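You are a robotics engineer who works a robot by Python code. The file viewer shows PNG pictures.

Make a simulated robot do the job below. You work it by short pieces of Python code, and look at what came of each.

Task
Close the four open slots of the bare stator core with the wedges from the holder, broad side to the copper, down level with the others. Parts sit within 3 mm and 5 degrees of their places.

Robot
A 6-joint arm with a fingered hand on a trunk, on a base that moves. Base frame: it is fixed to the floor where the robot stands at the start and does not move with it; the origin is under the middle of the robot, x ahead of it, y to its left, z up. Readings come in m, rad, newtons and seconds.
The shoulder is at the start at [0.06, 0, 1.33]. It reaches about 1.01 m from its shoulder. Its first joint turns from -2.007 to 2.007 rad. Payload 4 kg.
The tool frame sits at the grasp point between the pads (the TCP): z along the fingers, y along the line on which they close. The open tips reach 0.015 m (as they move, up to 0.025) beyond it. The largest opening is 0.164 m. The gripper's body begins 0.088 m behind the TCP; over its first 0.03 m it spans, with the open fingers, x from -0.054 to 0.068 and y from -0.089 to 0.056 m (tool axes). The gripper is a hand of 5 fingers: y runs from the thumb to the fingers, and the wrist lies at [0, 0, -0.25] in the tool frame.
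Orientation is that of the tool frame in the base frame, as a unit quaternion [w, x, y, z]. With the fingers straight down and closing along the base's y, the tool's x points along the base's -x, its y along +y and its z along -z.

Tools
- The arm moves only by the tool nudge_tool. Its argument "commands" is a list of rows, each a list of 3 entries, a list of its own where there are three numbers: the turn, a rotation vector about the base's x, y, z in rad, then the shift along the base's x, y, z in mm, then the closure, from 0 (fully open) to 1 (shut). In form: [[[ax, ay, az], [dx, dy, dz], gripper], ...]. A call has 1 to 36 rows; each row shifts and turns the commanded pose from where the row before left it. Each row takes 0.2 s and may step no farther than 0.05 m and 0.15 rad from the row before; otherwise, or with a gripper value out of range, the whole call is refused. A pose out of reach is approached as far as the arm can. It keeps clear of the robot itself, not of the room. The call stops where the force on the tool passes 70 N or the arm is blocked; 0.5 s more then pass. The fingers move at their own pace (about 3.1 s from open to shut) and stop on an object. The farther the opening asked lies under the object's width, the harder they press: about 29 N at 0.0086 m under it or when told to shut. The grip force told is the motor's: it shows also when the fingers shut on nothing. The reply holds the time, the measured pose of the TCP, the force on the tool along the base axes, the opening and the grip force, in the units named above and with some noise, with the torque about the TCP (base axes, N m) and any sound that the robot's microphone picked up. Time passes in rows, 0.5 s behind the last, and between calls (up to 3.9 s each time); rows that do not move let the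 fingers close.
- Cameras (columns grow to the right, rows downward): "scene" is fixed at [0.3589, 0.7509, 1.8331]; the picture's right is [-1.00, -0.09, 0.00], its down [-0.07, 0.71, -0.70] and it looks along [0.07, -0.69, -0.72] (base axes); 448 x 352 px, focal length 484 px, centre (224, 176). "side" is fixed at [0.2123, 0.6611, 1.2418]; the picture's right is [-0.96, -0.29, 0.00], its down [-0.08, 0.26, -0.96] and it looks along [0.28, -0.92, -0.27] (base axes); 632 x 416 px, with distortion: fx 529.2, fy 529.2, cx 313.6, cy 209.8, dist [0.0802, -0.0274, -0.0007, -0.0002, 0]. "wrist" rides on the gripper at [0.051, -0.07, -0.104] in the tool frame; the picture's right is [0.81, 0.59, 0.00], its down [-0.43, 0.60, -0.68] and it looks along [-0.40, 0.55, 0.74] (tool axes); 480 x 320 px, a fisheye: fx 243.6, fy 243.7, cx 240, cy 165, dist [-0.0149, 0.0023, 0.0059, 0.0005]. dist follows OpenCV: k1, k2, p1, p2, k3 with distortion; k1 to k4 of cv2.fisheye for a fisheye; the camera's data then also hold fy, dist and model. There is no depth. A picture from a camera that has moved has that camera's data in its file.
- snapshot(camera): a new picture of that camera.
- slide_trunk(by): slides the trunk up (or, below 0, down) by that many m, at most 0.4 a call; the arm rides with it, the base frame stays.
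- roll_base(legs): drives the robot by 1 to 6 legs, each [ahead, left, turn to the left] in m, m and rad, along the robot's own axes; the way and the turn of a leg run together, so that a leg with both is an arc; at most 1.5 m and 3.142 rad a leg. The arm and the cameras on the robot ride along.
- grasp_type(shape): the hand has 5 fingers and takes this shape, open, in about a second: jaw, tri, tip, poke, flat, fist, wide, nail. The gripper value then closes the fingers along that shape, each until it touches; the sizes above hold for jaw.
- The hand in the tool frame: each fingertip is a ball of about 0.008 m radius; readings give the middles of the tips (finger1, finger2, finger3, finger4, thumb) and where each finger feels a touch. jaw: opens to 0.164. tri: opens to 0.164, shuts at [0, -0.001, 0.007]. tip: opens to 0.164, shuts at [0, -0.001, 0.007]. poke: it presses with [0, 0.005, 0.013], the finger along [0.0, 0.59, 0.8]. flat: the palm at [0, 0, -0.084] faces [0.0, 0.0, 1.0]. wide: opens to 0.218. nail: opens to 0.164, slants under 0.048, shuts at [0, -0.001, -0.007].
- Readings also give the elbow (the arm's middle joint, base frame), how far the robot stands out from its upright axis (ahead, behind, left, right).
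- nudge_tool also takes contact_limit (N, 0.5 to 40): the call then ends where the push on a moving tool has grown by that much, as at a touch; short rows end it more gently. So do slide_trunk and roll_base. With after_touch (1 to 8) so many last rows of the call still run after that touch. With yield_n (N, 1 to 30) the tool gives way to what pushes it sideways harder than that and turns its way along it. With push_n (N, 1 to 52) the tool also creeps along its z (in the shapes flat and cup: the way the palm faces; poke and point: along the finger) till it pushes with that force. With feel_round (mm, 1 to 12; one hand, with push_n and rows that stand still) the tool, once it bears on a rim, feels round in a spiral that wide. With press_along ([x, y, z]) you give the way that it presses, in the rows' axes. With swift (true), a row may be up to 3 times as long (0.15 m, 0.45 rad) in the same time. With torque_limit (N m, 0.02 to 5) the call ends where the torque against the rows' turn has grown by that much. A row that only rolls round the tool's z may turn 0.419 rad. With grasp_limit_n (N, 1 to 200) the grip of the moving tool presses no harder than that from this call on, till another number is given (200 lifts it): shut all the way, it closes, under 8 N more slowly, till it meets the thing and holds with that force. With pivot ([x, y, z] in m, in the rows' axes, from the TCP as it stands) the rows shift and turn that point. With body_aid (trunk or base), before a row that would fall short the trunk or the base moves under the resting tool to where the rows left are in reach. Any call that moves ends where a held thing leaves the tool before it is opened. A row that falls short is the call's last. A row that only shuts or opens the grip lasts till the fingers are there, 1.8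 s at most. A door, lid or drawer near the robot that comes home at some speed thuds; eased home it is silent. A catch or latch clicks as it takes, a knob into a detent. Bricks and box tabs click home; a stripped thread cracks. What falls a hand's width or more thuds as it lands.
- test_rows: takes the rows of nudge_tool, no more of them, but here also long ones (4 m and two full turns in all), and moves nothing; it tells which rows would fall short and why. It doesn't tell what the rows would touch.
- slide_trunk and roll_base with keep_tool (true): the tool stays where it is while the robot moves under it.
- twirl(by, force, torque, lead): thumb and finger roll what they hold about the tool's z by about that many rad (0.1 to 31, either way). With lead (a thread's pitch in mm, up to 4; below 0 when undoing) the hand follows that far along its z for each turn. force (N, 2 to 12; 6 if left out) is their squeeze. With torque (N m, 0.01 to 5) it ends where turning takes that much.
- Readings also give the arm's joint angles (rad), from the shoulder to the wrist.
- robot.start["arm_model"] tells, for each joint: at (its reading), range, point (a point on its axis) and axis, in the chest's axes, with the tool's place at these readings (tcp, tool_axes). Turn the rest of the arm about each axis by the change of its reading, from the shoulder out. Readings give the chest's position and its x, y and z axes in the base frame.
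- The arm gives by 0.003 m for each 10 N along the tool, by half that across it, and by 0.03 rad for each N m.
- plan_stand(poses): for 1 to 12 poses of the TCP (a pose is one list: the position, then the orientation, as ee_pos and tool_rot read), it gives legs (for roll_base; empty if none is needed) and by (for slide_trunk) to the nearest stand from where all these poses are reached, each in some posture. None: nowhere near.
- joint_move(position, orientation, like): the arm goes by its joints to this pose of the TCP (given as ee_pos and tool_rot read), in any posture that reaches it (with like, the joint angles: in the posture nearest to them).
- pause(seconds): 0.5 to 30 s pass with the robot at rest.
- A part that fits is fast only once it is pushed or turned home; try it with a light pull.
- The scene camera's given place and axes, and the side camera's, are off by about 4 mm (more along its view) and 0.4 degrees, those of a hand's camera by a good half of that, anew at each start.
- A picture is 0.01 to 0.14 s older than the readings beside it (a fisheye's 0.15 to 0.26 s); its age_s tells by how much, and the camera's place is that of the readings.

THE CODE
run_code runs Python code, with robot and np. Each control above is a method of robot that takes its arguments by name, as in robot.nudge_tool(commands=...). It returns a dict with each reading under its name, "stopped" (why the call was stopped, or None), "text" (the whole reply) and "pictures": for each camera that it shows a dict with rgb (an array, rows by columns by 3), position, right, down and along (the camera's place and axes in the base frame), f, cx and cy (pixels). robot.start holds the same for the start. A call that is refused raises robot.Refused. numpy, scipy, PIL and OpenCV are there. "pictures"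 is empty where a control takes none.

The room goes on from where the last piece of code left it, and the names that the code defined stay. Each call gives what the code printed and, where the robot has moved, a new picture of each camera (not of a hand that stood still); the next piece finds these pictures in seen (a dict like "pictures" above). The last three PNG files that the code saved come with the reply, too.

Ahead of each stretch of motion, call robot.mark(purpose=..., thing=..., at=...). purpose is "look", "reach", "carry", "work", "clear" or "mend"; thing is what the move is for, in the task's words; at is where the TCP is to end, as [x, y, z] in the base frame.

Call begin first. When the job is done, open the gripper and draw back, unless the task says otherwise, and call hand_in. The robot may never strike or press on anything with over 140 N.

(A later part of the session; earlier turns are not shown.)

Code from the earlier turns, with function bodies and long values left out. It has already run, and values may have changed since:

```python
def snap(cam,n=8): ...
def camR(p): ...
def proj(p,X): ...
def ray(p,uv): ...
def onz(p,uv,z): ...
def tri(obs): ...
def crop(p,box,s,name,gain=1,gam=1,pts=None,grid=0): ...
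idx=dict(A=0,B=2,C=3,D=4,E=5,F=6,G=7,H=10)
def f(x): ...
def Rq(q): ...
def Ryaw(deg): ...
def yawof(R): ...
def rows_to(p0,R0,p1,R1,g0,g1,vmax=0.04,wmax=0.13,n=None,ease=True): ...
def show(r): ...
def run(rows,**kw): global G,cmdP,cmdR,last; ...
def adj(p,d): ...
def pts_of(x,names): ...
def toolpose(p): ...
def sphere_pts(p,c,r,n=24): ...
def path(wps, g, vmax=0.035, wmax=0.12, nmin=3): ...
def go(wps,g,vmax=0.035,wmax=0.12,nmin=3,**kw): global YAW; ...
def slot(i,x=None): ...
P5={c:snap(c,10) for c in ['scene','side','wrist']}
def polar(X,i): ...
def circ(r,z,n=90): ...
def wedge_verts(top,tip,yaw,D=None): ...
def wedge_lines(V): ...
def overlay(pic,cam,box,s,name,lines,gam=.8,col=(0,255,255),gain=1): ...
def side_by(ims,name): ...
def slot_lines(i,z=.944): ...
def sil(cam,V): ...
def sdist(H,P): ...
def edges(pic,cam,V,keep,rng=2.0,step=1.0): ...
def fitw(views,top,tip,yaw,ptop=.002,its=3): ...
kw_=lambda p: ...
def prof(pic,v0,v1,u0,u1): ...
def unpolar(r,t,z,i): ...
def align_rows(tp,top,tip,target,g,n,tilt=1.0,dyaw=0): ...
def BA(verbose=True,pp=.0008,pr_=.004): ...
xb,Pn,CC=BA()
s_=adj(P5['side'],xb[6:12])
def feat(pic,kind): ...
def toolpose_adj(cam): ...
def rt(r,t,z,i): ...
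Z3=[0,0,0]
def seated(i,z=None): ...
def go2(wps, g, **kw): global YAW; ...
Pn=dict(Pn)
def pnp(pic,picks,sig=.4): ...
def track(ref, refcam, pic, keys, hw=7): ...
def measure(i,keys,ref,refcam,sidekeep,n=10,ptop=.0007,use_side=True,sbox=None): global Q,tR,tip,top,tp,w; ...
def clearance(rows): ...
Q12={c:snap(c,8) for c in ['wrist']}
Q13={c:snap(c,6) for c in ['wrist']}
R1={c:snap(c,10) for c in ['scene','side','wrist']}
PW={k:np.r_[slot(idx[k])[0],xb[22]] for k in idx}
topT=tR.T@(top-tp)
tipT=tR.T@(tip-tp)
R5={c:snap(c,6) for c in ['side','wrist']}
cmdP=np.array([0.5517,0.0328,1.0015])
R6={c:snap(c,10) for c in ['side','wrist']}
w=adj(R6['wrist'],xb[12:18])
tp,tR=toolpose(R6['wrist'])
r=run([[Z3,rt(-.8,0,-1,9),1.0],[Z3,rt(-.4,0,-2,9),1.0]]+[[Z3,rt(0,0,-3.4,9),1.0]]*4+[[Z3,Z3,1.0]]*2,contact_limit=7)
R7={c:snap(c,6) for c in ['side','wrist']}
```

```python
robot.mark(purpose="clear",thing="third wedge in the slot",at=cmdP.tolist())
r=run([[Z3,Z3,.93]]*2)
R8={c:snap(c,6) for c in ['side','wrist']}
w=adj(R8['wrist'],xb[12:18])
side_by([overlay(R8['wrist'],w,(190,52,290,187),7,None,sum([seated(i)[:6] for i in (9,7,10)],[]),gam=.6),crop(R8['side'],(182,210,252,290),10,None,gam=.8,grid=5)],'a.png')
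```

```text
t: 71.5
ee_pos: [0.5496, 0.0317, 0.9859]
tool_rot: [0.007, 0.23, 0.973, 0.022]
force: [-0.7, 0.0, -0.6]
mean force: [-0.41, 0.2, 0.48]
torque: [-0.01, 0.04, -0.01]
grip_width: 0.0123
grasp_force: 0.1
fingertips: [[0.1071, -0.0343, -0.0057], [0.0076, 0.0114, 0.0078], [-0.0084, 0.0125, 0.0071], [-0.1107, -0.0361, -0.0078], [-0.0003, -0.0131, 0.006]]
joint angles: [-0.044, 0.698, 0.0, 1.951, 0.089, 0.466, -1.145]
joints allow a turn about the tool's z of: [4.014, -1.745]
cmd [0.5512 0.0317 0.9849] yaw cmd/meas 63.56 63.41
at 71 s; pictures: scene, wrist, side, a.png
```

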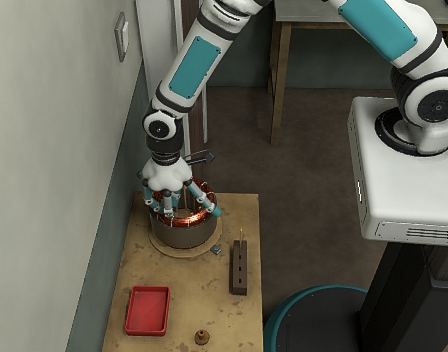

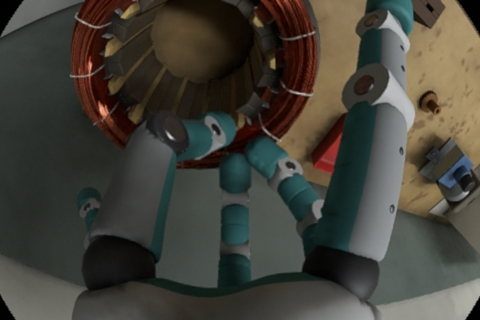

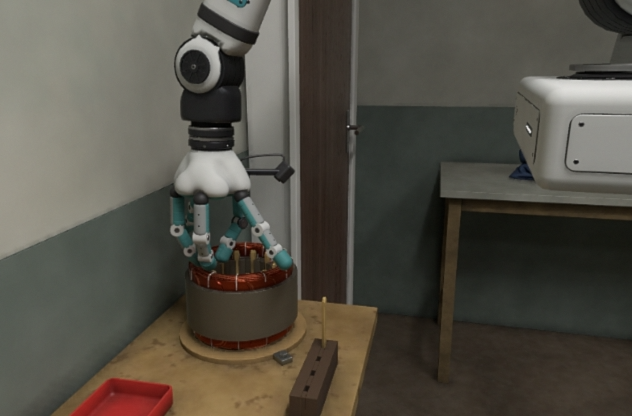

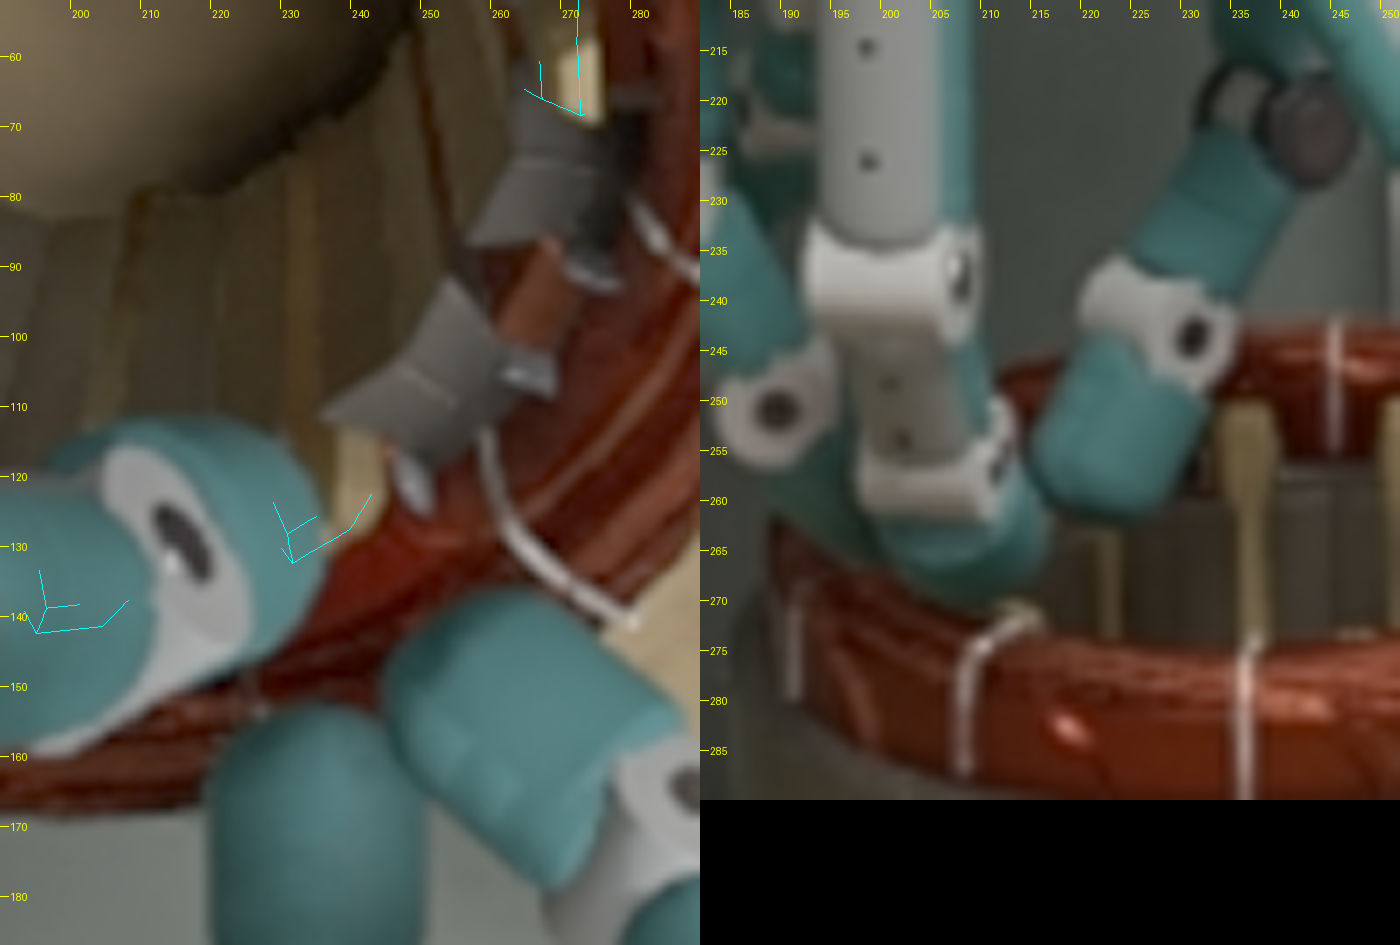

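```python
g4=Pn['w4']+[0.0017,0,0];g4[2]=.946
p=cmdP.copy();YAW=63.56
wps=[(p+[-.001,0,.022],63.56),(np.array([.49,.045,1.025]),105),(g4+[.02,0,.068],168),(g4+[0,0,.035],181.3),(g4,181.3)]
rows=path(wps,.87,wmax=.14,vmax=.03);print(len(rows),clearance(rows))
robot.mark(purpose="reach",thing="last wedge in the holder",at=g4.tolist())
if len(rows)<=36 and clearance(rows).min()>.005:
    r=go2(wps,.87,wmax=.14,vmax=.03)
    R9={c:snap(c,8) for c in ['side','wrist','scene']}
    side_by([crop(p['wrist'],(205,90,275,180),8,None,gam=.7,grid=5) for p in (R9,Q12)],'b.png')
    overlay(R9['side'],s_,(195,240,250,285),14,'a.png',sum([seated(i)[:6] for i in (0,1,11,10,9)],[]))
```

```text
25 [0.034 0.009]
t: 77.0
ee_pos: [0.3831, 0.0569, 0.9476]
tool_rot: [0.003, 0.715, -0.699, 0.001]
force: [0.0, -1.3, 0.7]
torque: [0.02, 0.01, 0.0]
grip_width: 0.0216
grasp_force: 0.0
fingertips: [[0.113, -0.0376, -0.011], [0.0111, 0.0142, 0.007], [-0.0117, 0.0148, 0.0068], [-0.1132, -0.0361, -0.0111], [-0.0001, -0.018, 0.0059]]
joint angles: [-0.173, 0.618, 0.0, 2.395, -0.012, 0.131, -2.978]
joints allow a turn about the tool's z of: [6.109, 0.0]
cmd [0.3837 0.0561 0.946 ] yaw cmd/meas -178.7 -178.7
at 77 s; pictures: scene, wrist, side, b.png, a.png
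```

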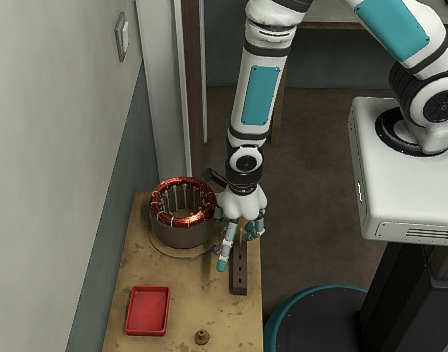

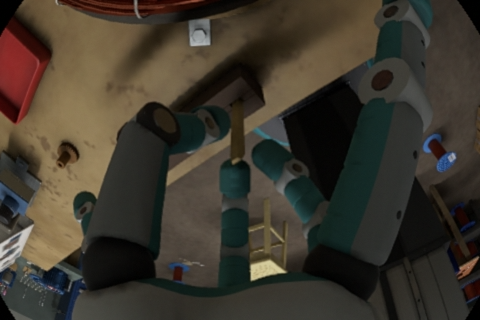

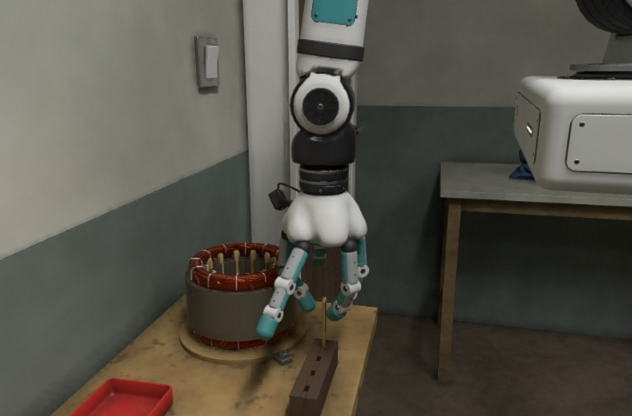

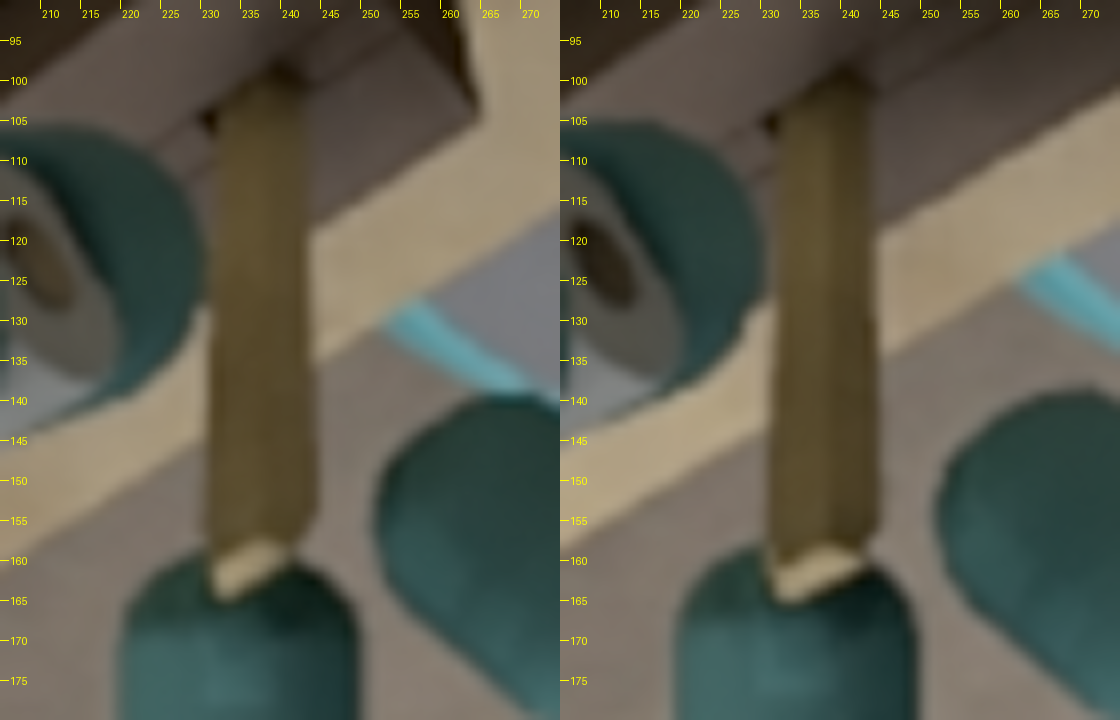

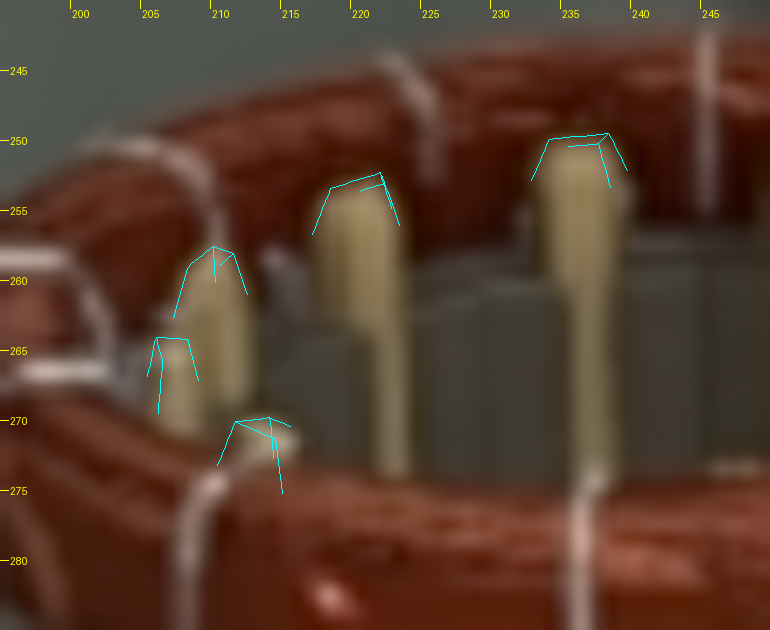

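```python
r=run([[Z3,[0,-0.3,0],0.94],[Z3,Z3,1.0],[Z3,Z3,1.0]],grasp_limit_n=8)
R10={c:snap(c,6) for c in ['wrist']}
side_by([crop(p['wrist'],(205,90,275,180),8,None,gam=.7,grid=5) for p in (R10,Q13)],'c.png')
ok=r['grasp_force']>5 and 'touch' in r['text']
if ok:
    sp,sy=slot(8);print(sp,sy)
    tgt=unpolar(52,0,1061,8)
    robot.mark(purpose="carry",thing="last wedge to the open slot",at=tgt.tolist())
    p=cmdP.copy()
    wps=[(p+[0,0,.045],181.3),(p+[0.002,0,.11],177),(p+[0.045,-0.008,.14],145),(unpolar(48,8,1082,8),sy+6),(tgt,sy)]
    rows=path(wps,1.0,vmax=.03);print(len(rows),clearance(rows))
    r=go2(wps,1.0,vmax=.03)
    S1={c:snap(c,10) for c in ['scene','side','wrist']}
    w=adj(S1['wrist'],xb[12:18])
    idx.update(K=9)
    PW={k:np.r_[slot(idx[k])[0],xb[22]] for k in idx}
    crop(S1['wrist'],(125,0,285,125),8,'a.png',gam=.8,grid=10,pts=proj(w,list(PW.values())))
    print({k:proj(w,PW[k]).round(1) for k in idx})
    side_by([crop(S1['side'],(200,195,260,285),12,None,gam=.8,grid=5),crop(S1['scene'],(160,160,200,230),15,None,gam=.8,grid=5)],'b.png')
```

```text
t: 78.9
ee_pos: [0.3832, 0.057, 0.9477]
tool_rot: [0.003, 0.715, -0.699, 0.001]
force: [-0.1, -0.5, -0.4]
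mean force: [-0.06, -0.13, 0.33]
torque: [-0.01, 0.03, 0.04]
grip_width: 0.002
grasp_force: 7.7
fingertips: [[0.1073, -0.0352, -0.0057], [0.006, 0.0063, 0.0073], [-0.0064, 0.0066, 0.0074], [-0.1079, -0.035, -0.0073], [0.0003, -0.0083, 0.007]]
touch: [-, [0.0032, 0.0028, 0.0066], [-0.0017, 0.0037, 0.007], -, [-0.0001, -0.0034, 0.0057]]
joint angles: [-0.173, 0.618, 0.0, 2.395, -0.014, 0.131, -2.978]
joints allow a turn about the tool's z of: [6.109, 0.0]
cmd [0.3837 0.0558 0.946 ] yaw cmd/meas -178.7 -178.7
[0.52467828 0.03746597] 93.55819078756309
20 [0.026 0.025]
t: 83.4
ee_pos: [0.522, 0.0408, 1.0628]
tool_rot: [-0.001, -0.031, 1.0, 0.0]
force: [-0.5, 0.4, 1.0]
torque: [0.04, 0.01, 0.01]
grip_width: 0.0023
grasp_force: 7.9
fingertips: [[0.0954, -0.0305, 0.0033], [0.006, 0.0063, 0.0069], [-0.0064, 0.0066, 0.0074], [-0.0892, -0.0291, 0.0043], [0.0003, -0.0083, 0.007]]
touch: [-, [0.0019, 0.0039, 0.0073], [-0.0023, 0.0034, 0.0073], -, [0.0004, -0.0031, 0.006]]
joint angles: [-0.084, 0.487, 0.0, 2.047, 0.0, 0.606, -1.55]
joints allow a turn about the tool's z of: [4.538, -1.396]
cmd [0.5245 0.0396 1.061 ] yaw cmd/meas 93.56 93.55
{'A': array([[145.1,  52.2]]), 'B': array([[160.9,   0.6]]), 'C': array([[188.7, -13.2]]), 'D': array([[220.6, -10.7]]), 'E': array([[245.9,   7.7]]), 'F': array([[256.6,  35. ]]), 'G': array([[251.2,  62.4]]), 'H': array([[180.7,  89.2]]), 'I': array([[145.4,  25. ]]), 'J': array([[158.2,  75.1]]), 'K': array([[207.5,  92. ]])}
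at 83 s; pictures: scene, wrist, side, c.png, a.png, b.png
```

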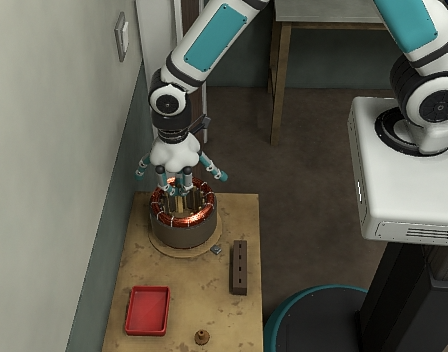

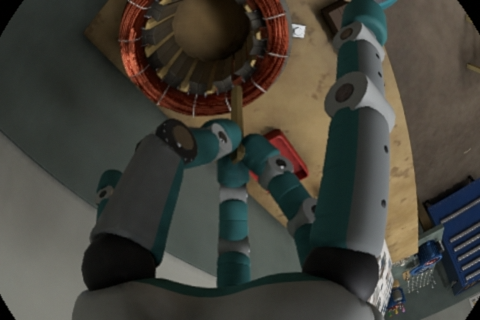

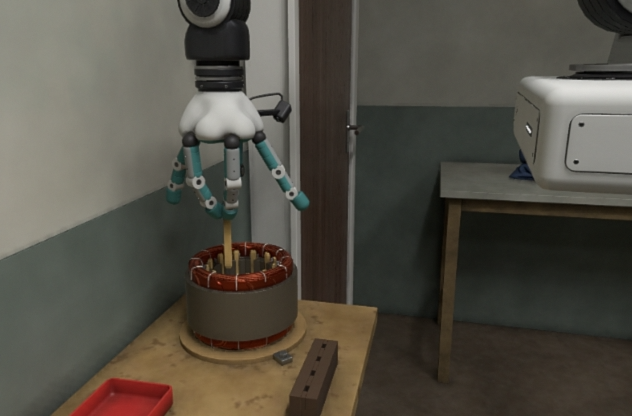

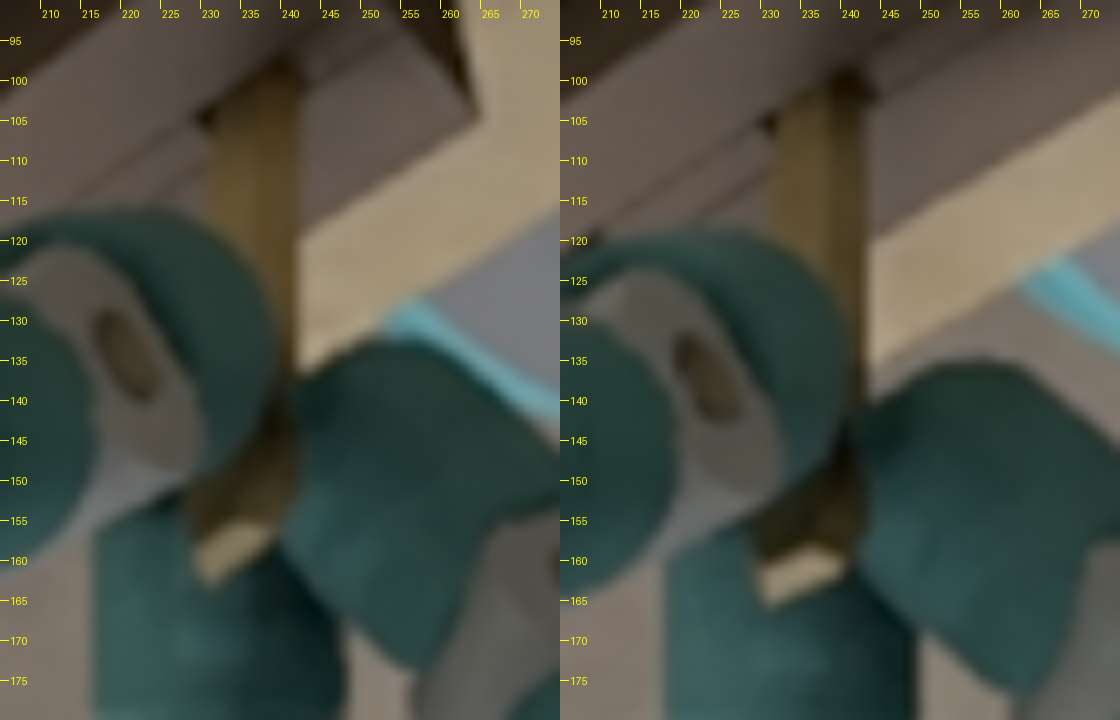

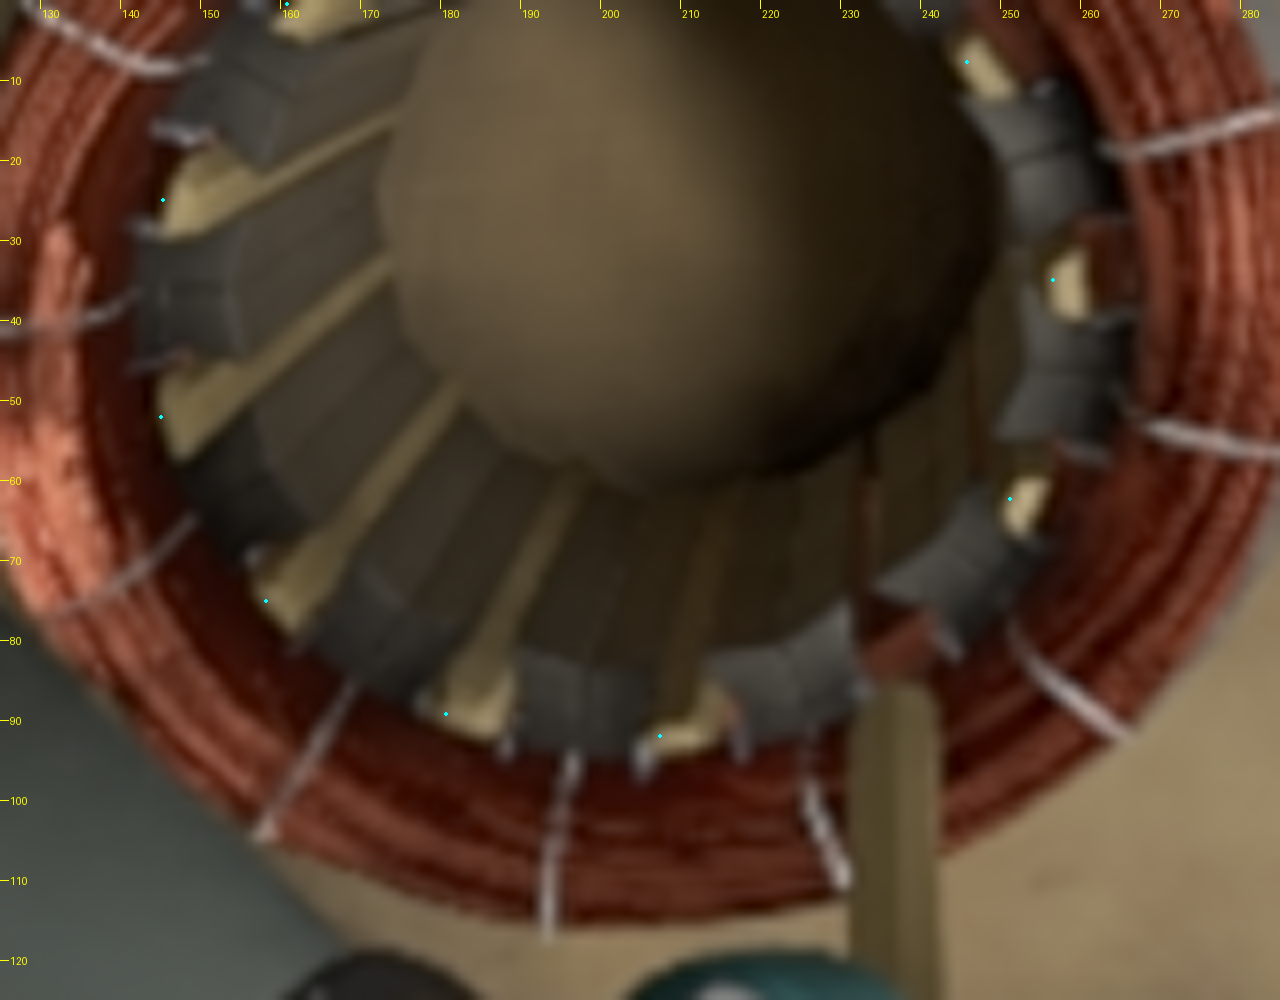

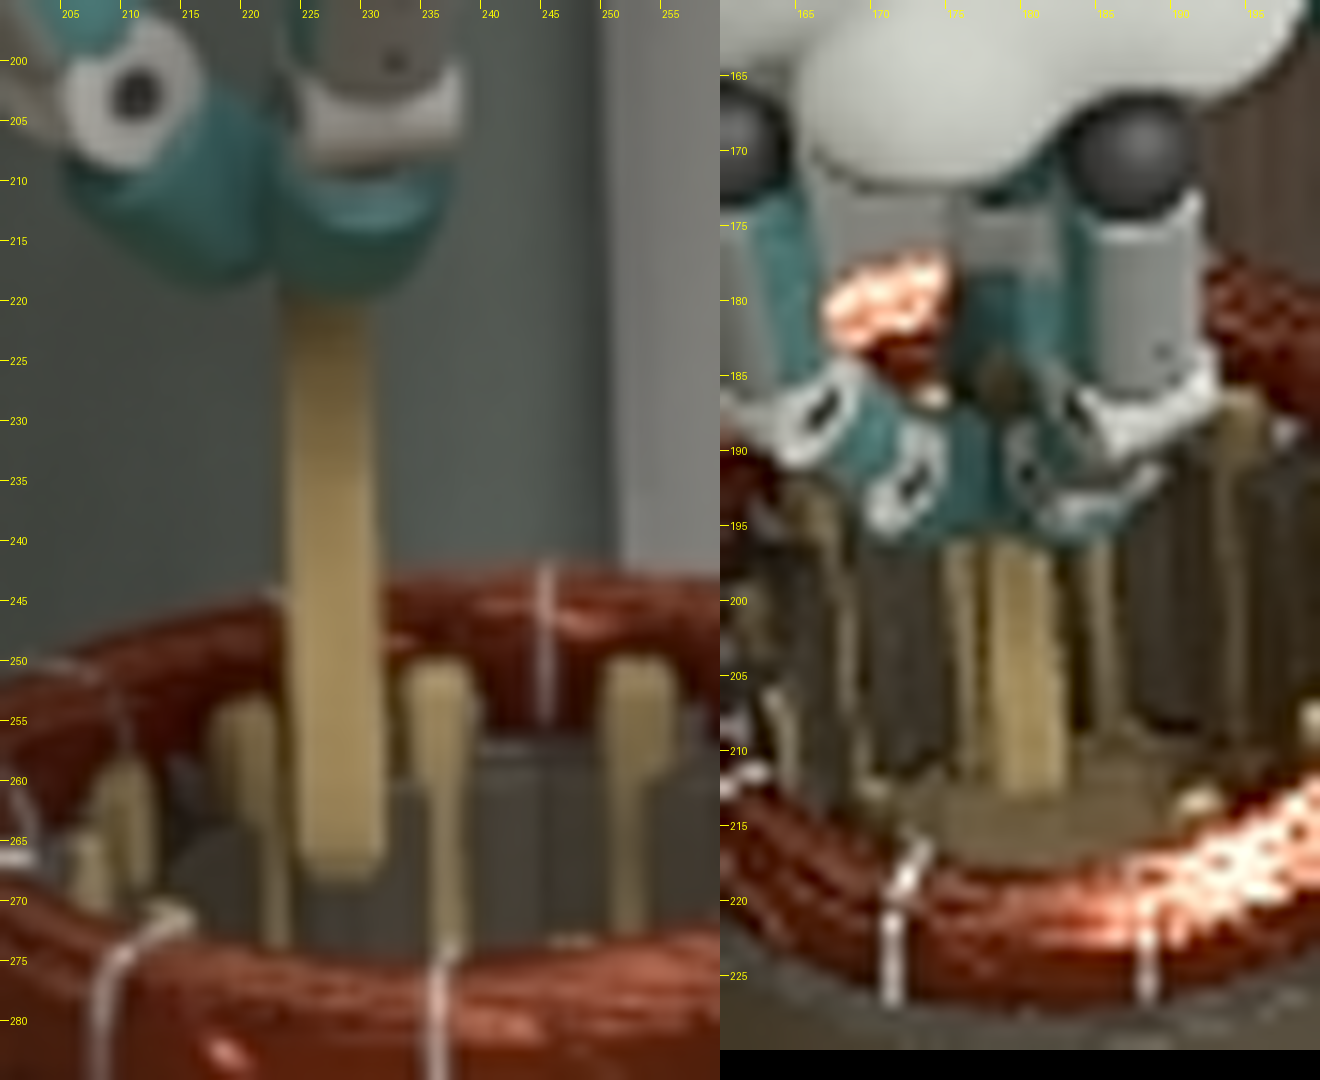

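```python
w=pnp(S1['wrist'],dict(K=(209.6,92.3),H=(183,89.8),J=(160.2,75.5),A=(146.8,52.7),I=(147.4,25.5),G=(253.2,63.2),F=(259,35.6),E=(248.3,8.4)))
wS1=w;tp,tR=toolpose_adj(w)
ims=[]
for dy in (0,6,12):
    top,tip,V=fitw([(feat(S1['wrist'],'yel'),w,lambda p:p[1]<108 or p[1]>158 and p[0]<239),(feat(S1['side'],'yel'),s_,lambda p:222<p[1]<252 or (p[1]>252 and p[0]>226))],tp+tR@[-.0005,-.002,-.006],tp+tR@[.000,-.001,.094],93.6+dy,its=4,ptop=.001)
    print(dy,'top',polar(top,8),tR.T@(top-tp),'tip',polar(tip,8),tR.T@(tip-tp))
    Ls=wedge_lines(V)+slot_lines(8)
    ims.append(overlay(S1['wrist'],w,(222,68,250,170),12,None,Ls,gam=.6))
ims.append(overlay(S1['side'],s_,(212,195,242,285),13,None,Ls))
side_by(ims,'b.png')
side_by([crop(p['wrist'],(222,145,250,172),16,None,gam=.55,grid=5) for p in (S1,R1,P5)],'a.png')
```

```text
pnp [-0.001  -0.0004 -0.0001 -0.001   0.0039  0.001 ] [-0.   0.3 -0.3 -0.   0.   0.1  0.3 -0.1  0.  -0.1  0.2 -0.2 -0.2  0.1
 -0.2 -0.1]
n edges [67, 84] rms 0.83 sd mm [0.12 0.2  0.26]
0 top [  50.5    3.2 1067.4] [ 0.0015664  -0.00184377 -0.00661196] tip [5.000e+01 6.000e-01 9.675e+02] [-0.00085195 -0.00206291  0.09335856]
n edges [67, 83] rms 0.69 sd mm [0.12 0.18 0.27]
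6 top [  50.3    3.  1067.6] [ 0.00131142 -0.00208984 -0.00675159] tip [5.050e+01 4.000e-01 9.676e+02] [-0.00101403 -0.00152558  0.09321978]
n edges [64, 83] rms 0.76 sd mm [0.13 0.14 0.31]
12 top [  50.4    2.7 1067.4] [ 0.00099573 -0.0020014  -0.00659806] tip [5.070e+01 3.000e-01 9.674e+02] [-0.00114058 -0.00131931  0.09337679]
at 83 s; pictures: b.png, a.png
```

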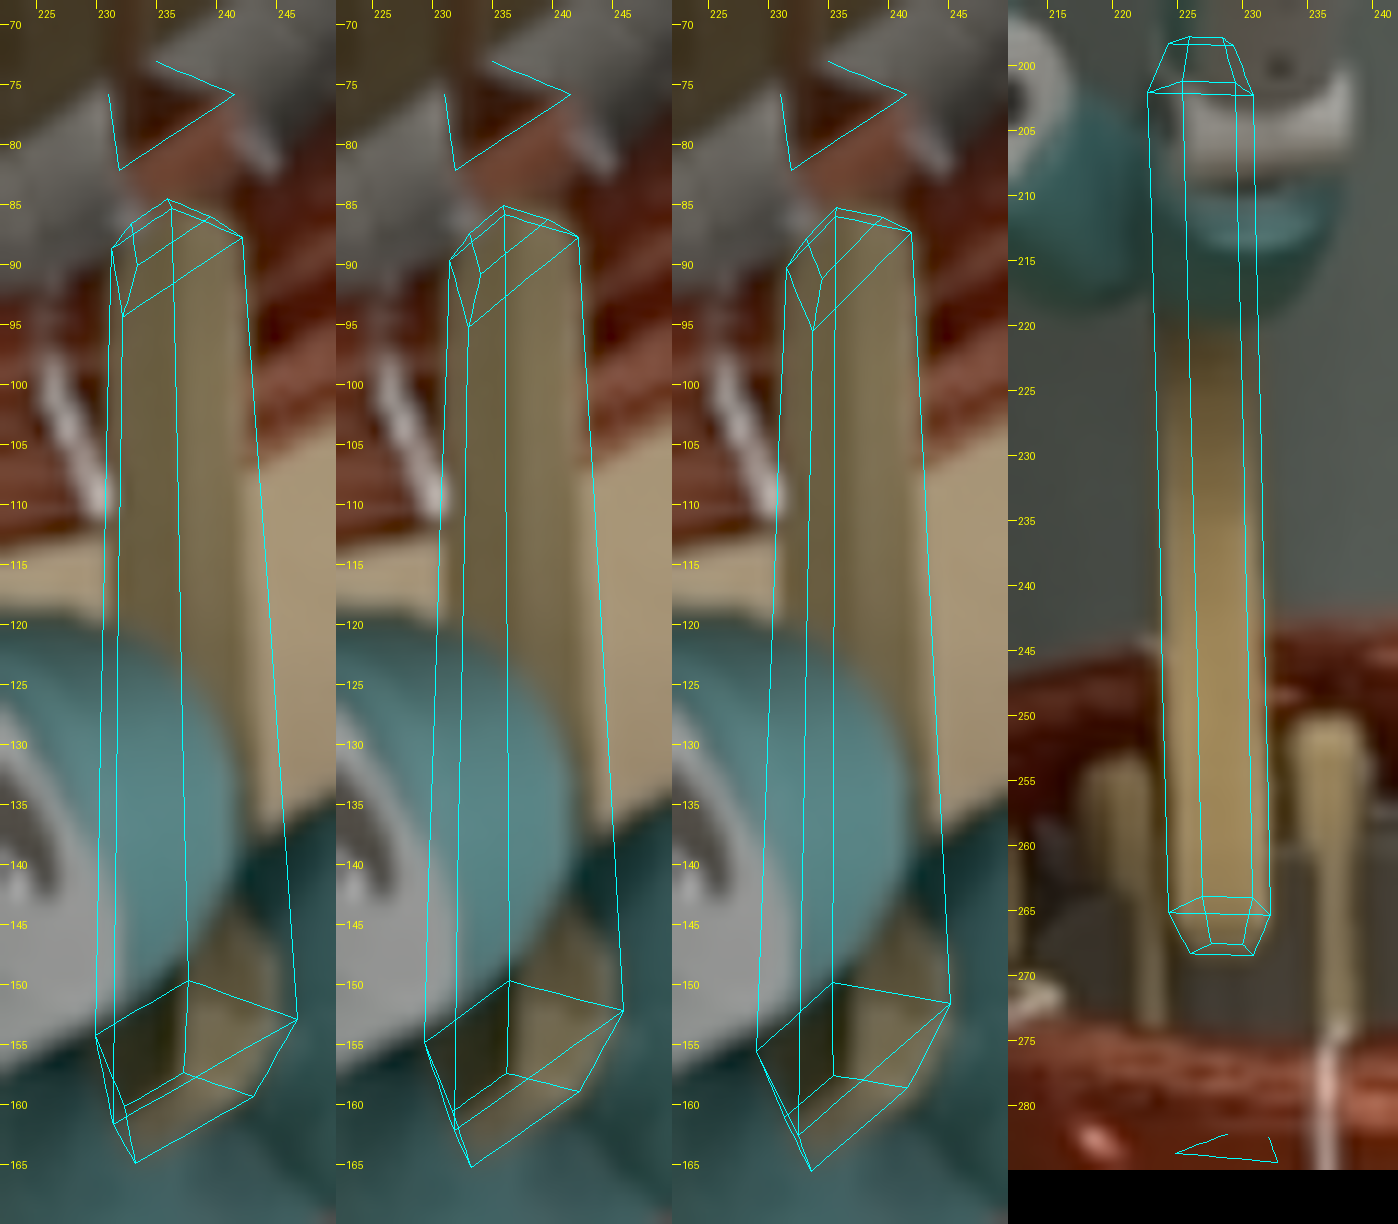

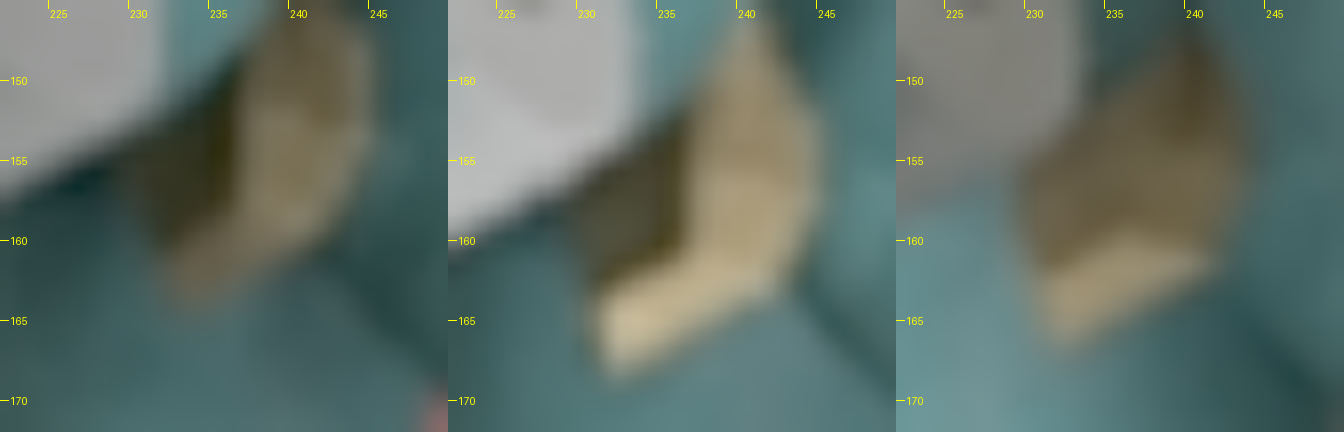

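```python
top=unpolar(50.3,3,1067.6,8);tip=unpolar(50.5,.4,967.6,8)
topT=tR.T@(top-tp);tipT=tR.T@(tip-tp)
r=run(align_rows(tp,top,tip,unpolar(49.8,0,947,8),1.0,4,tilt=.6,dyaw=-6),contact_limit=2.5)
measure(8,'KHJAIGF',S1['wrist'],wS1,lambda p:235<p[1]<252 or (252<p[1]<272 and p[0]>229),ptop=.0006)
```

```text
rv deg [-0.12  0.89 -6.  ] shift [  2.1  -0.4 -20.6]
t: 84.8
ee_pos: [0.5253, 0.0393, 1.0414]
tool_rot: [-0.007, 0.02, 1.0, -0.003]
force: [-0.1, 0.0, 0.0]
torque: [-0.03, 0.0, 0.02]
grip_width: 0.002
grasp_force: 7.7
fingertips: [[0.0954, -0.0305, 0.0033], [0.0052, 0.0069, 0.0065], [-0.0064, 0.0066, 0.0074], [-0.0892, -0.0291, 0.0043], [0.0003, -0.0083, 0.007]]
touch: [-, [0.0016, 0.0041, 0.0063], -, -, [0.0007, -0.0017, 0.0062]]
joint angles: [-0.084, 0.545, 0.0, 2.025, -0.005, 0.585, -1.443]
joints allow a turn about the tool's z of: [4.363, -1.571]
cmd [0.5266 0.0392 1.0404] yaw cmd/meas 87.56 87.71
['K', 'H', 'J', 'A', 'I', 'G', 'F']
pnp [-0.0012 -0.0006  0.0004 -0.0016  0.0028  0.0007] [-0.7  0.1  0.8 -0.1  0.3 -0.  -0.2 -0.   0.1 -0.  -0.2 -0.  -0.1  0. ]
n edges [87, 54] rms 0.69 sd mm [0.14 0.15 0.28]
top [4.9700e+01 4.0000e-01 1.0475e+03] [ 0.0010753  -0.00137741 -0.00645478] tip [ 4.850e+01 -7.000e-01  9.475e+02] [-0.00137564 -0.00165818  0.09351479]
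at 85 s; pictures: scene, wrist, side, b.png, a.png
```

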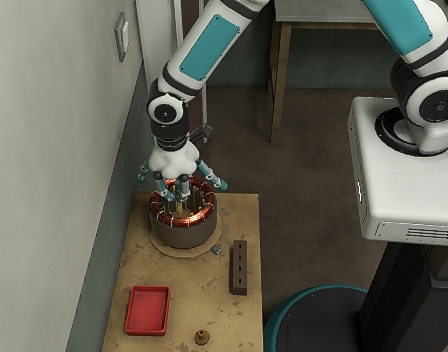

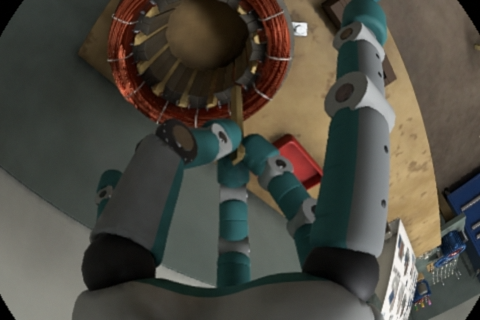

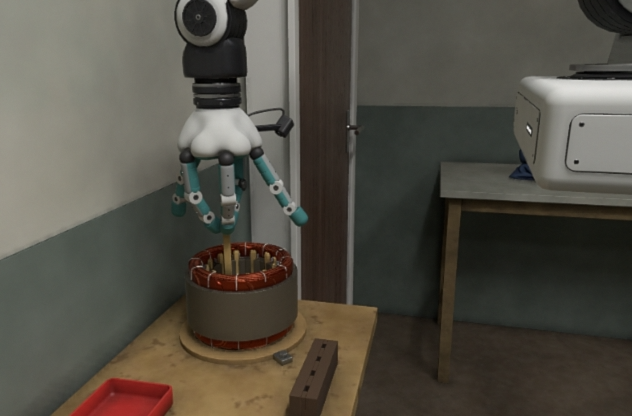

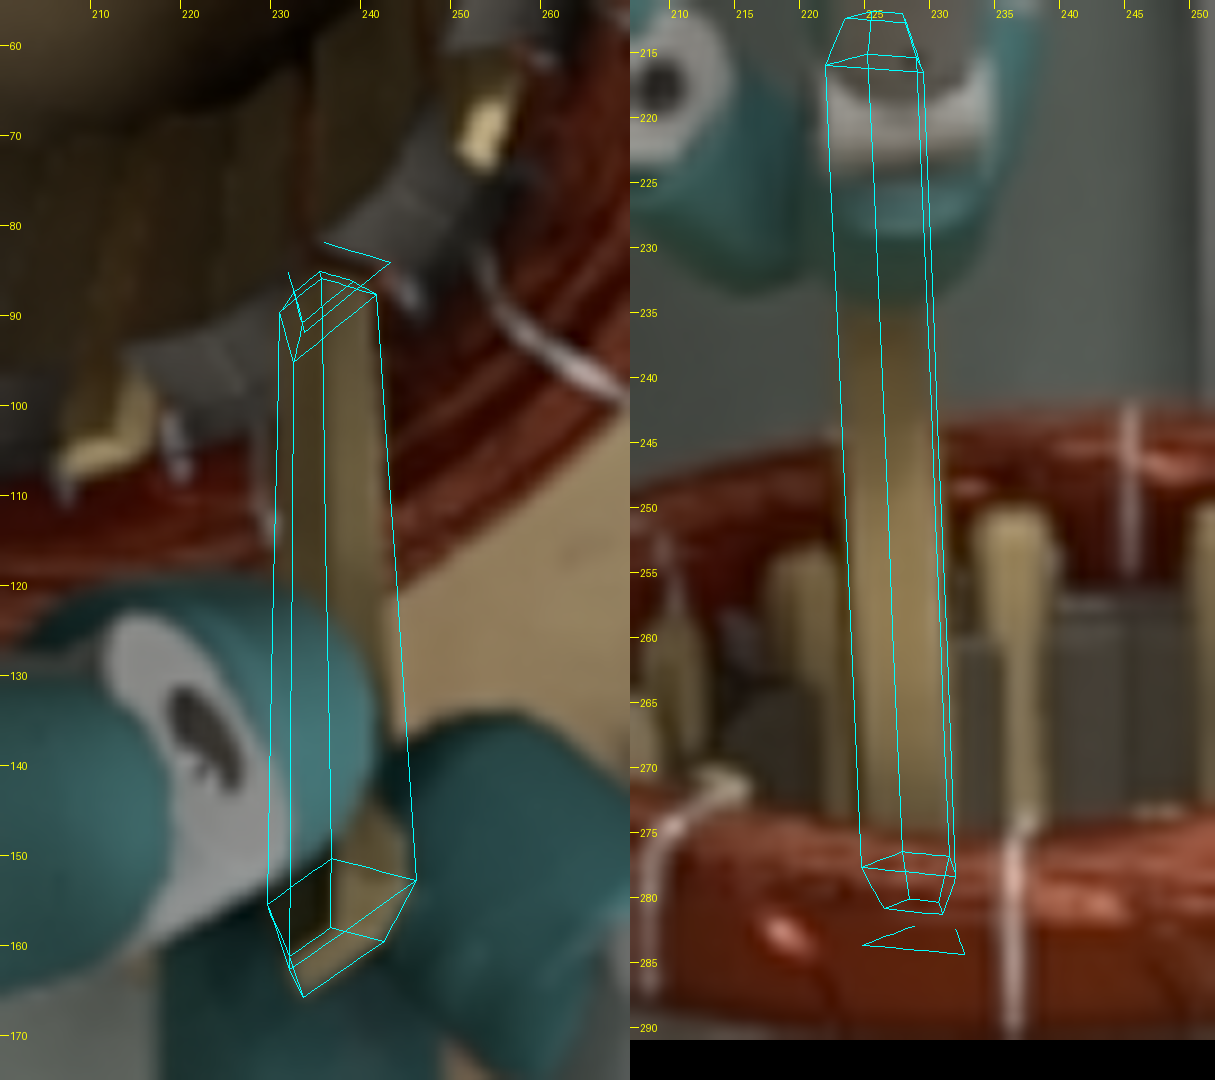

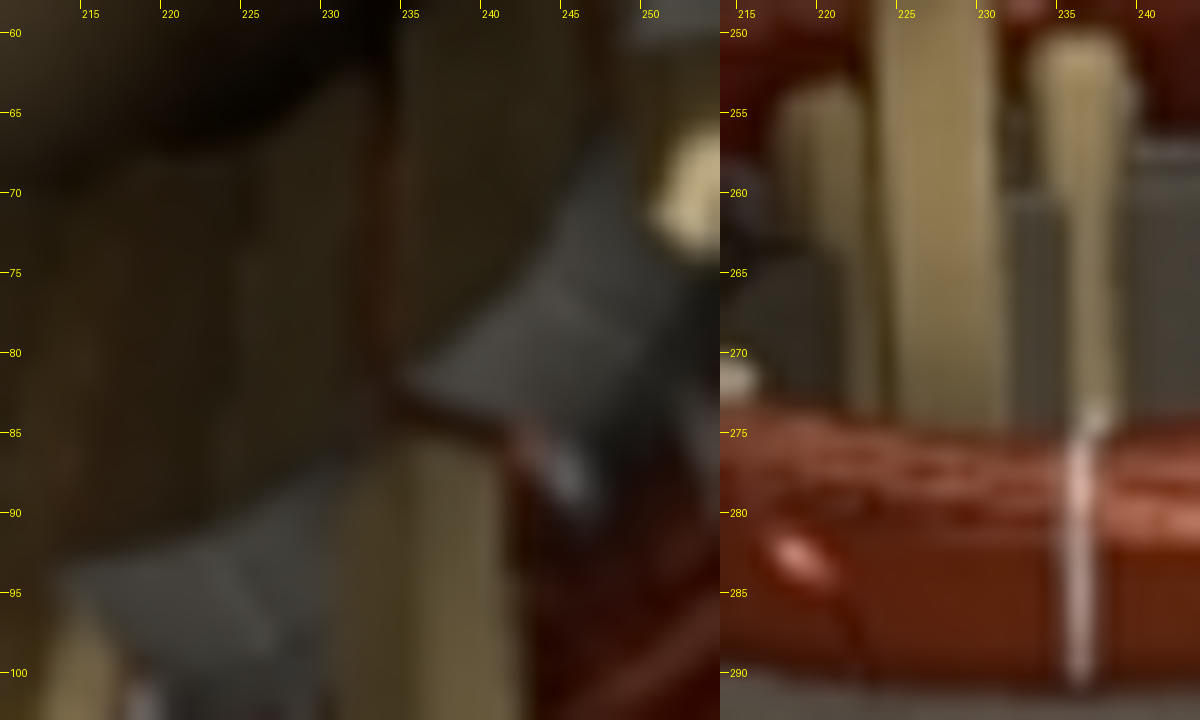

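```python
topT=tR.T@(top-tp);tipT=tR.T@(tip-tp)
r=run([[Z3,rt(1.5,.6,-1.2,8),1.0]],contact_limit=2.5)
measure(8,'KHJAIGF',S1['wrist'],wS1,lambda p:237<p[1]<252 or (252<p[1]<272 and p[0]>229),ptop=.0006)
```

```text
t: 85.4
ee_pos: [0.5243, 0.0417, 1.0408]
tool_rot: [-0.007, 0.02, 1.0, -0.003]
force: [0.0, 0.0, -0.1]
torque: [0.01, -0.03, 0.0]
grip_width: 0.0018
grasp_force: 7.6
fingertips: [[0.0954, -0.0305, 0.0033], [0.0052, 0.0069, 0.0065], [-0.0064, 0.0066, 0.0074], [-0.0892, -0.0291, 0.0043], [0.0003, -0.0083, 0.007]]
touch: [-, [0.0018, 0.0042, 0.0066], [-0.0032, 0.0043, 0.0069], -, [0.001, -0.0032, 0.0068]]
joint angles: [-0.089, 0.545, 0.0, 2.026, -0.005, 0.581, -1.438]
joints allow a turn about the tool's z of: [4.363, -1.571]
cmd [0.5259 0.0406 1.0392] yaw cmd/meas 87.56 87.71
['K', 'H', 'J', 'A', 'I', 'G', 'F']
pnp [-0.0017 -0.0002 -0.     -0.0013  0.0064  0.0022] [-0.4 -0.2  0.1 -0.3  0.3  0.4 -0.2  0.2  0.1 -0.1 -0.  -0.  -0.   0. ]
n edges [93, 50] rms 0.66 sd mm [0.12 0.13 0.28]
top [5.0300e+01 9.0000e-01 1.0468e+03] [ 0.00112567 -0.00178056 -0.00693064] tip [ 48.6   0.  946.8] [-0.00066527 -0.00243193  0.0930512 ]
at 85 s; pictures: scene, wrist, side, b.png, a.png
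```

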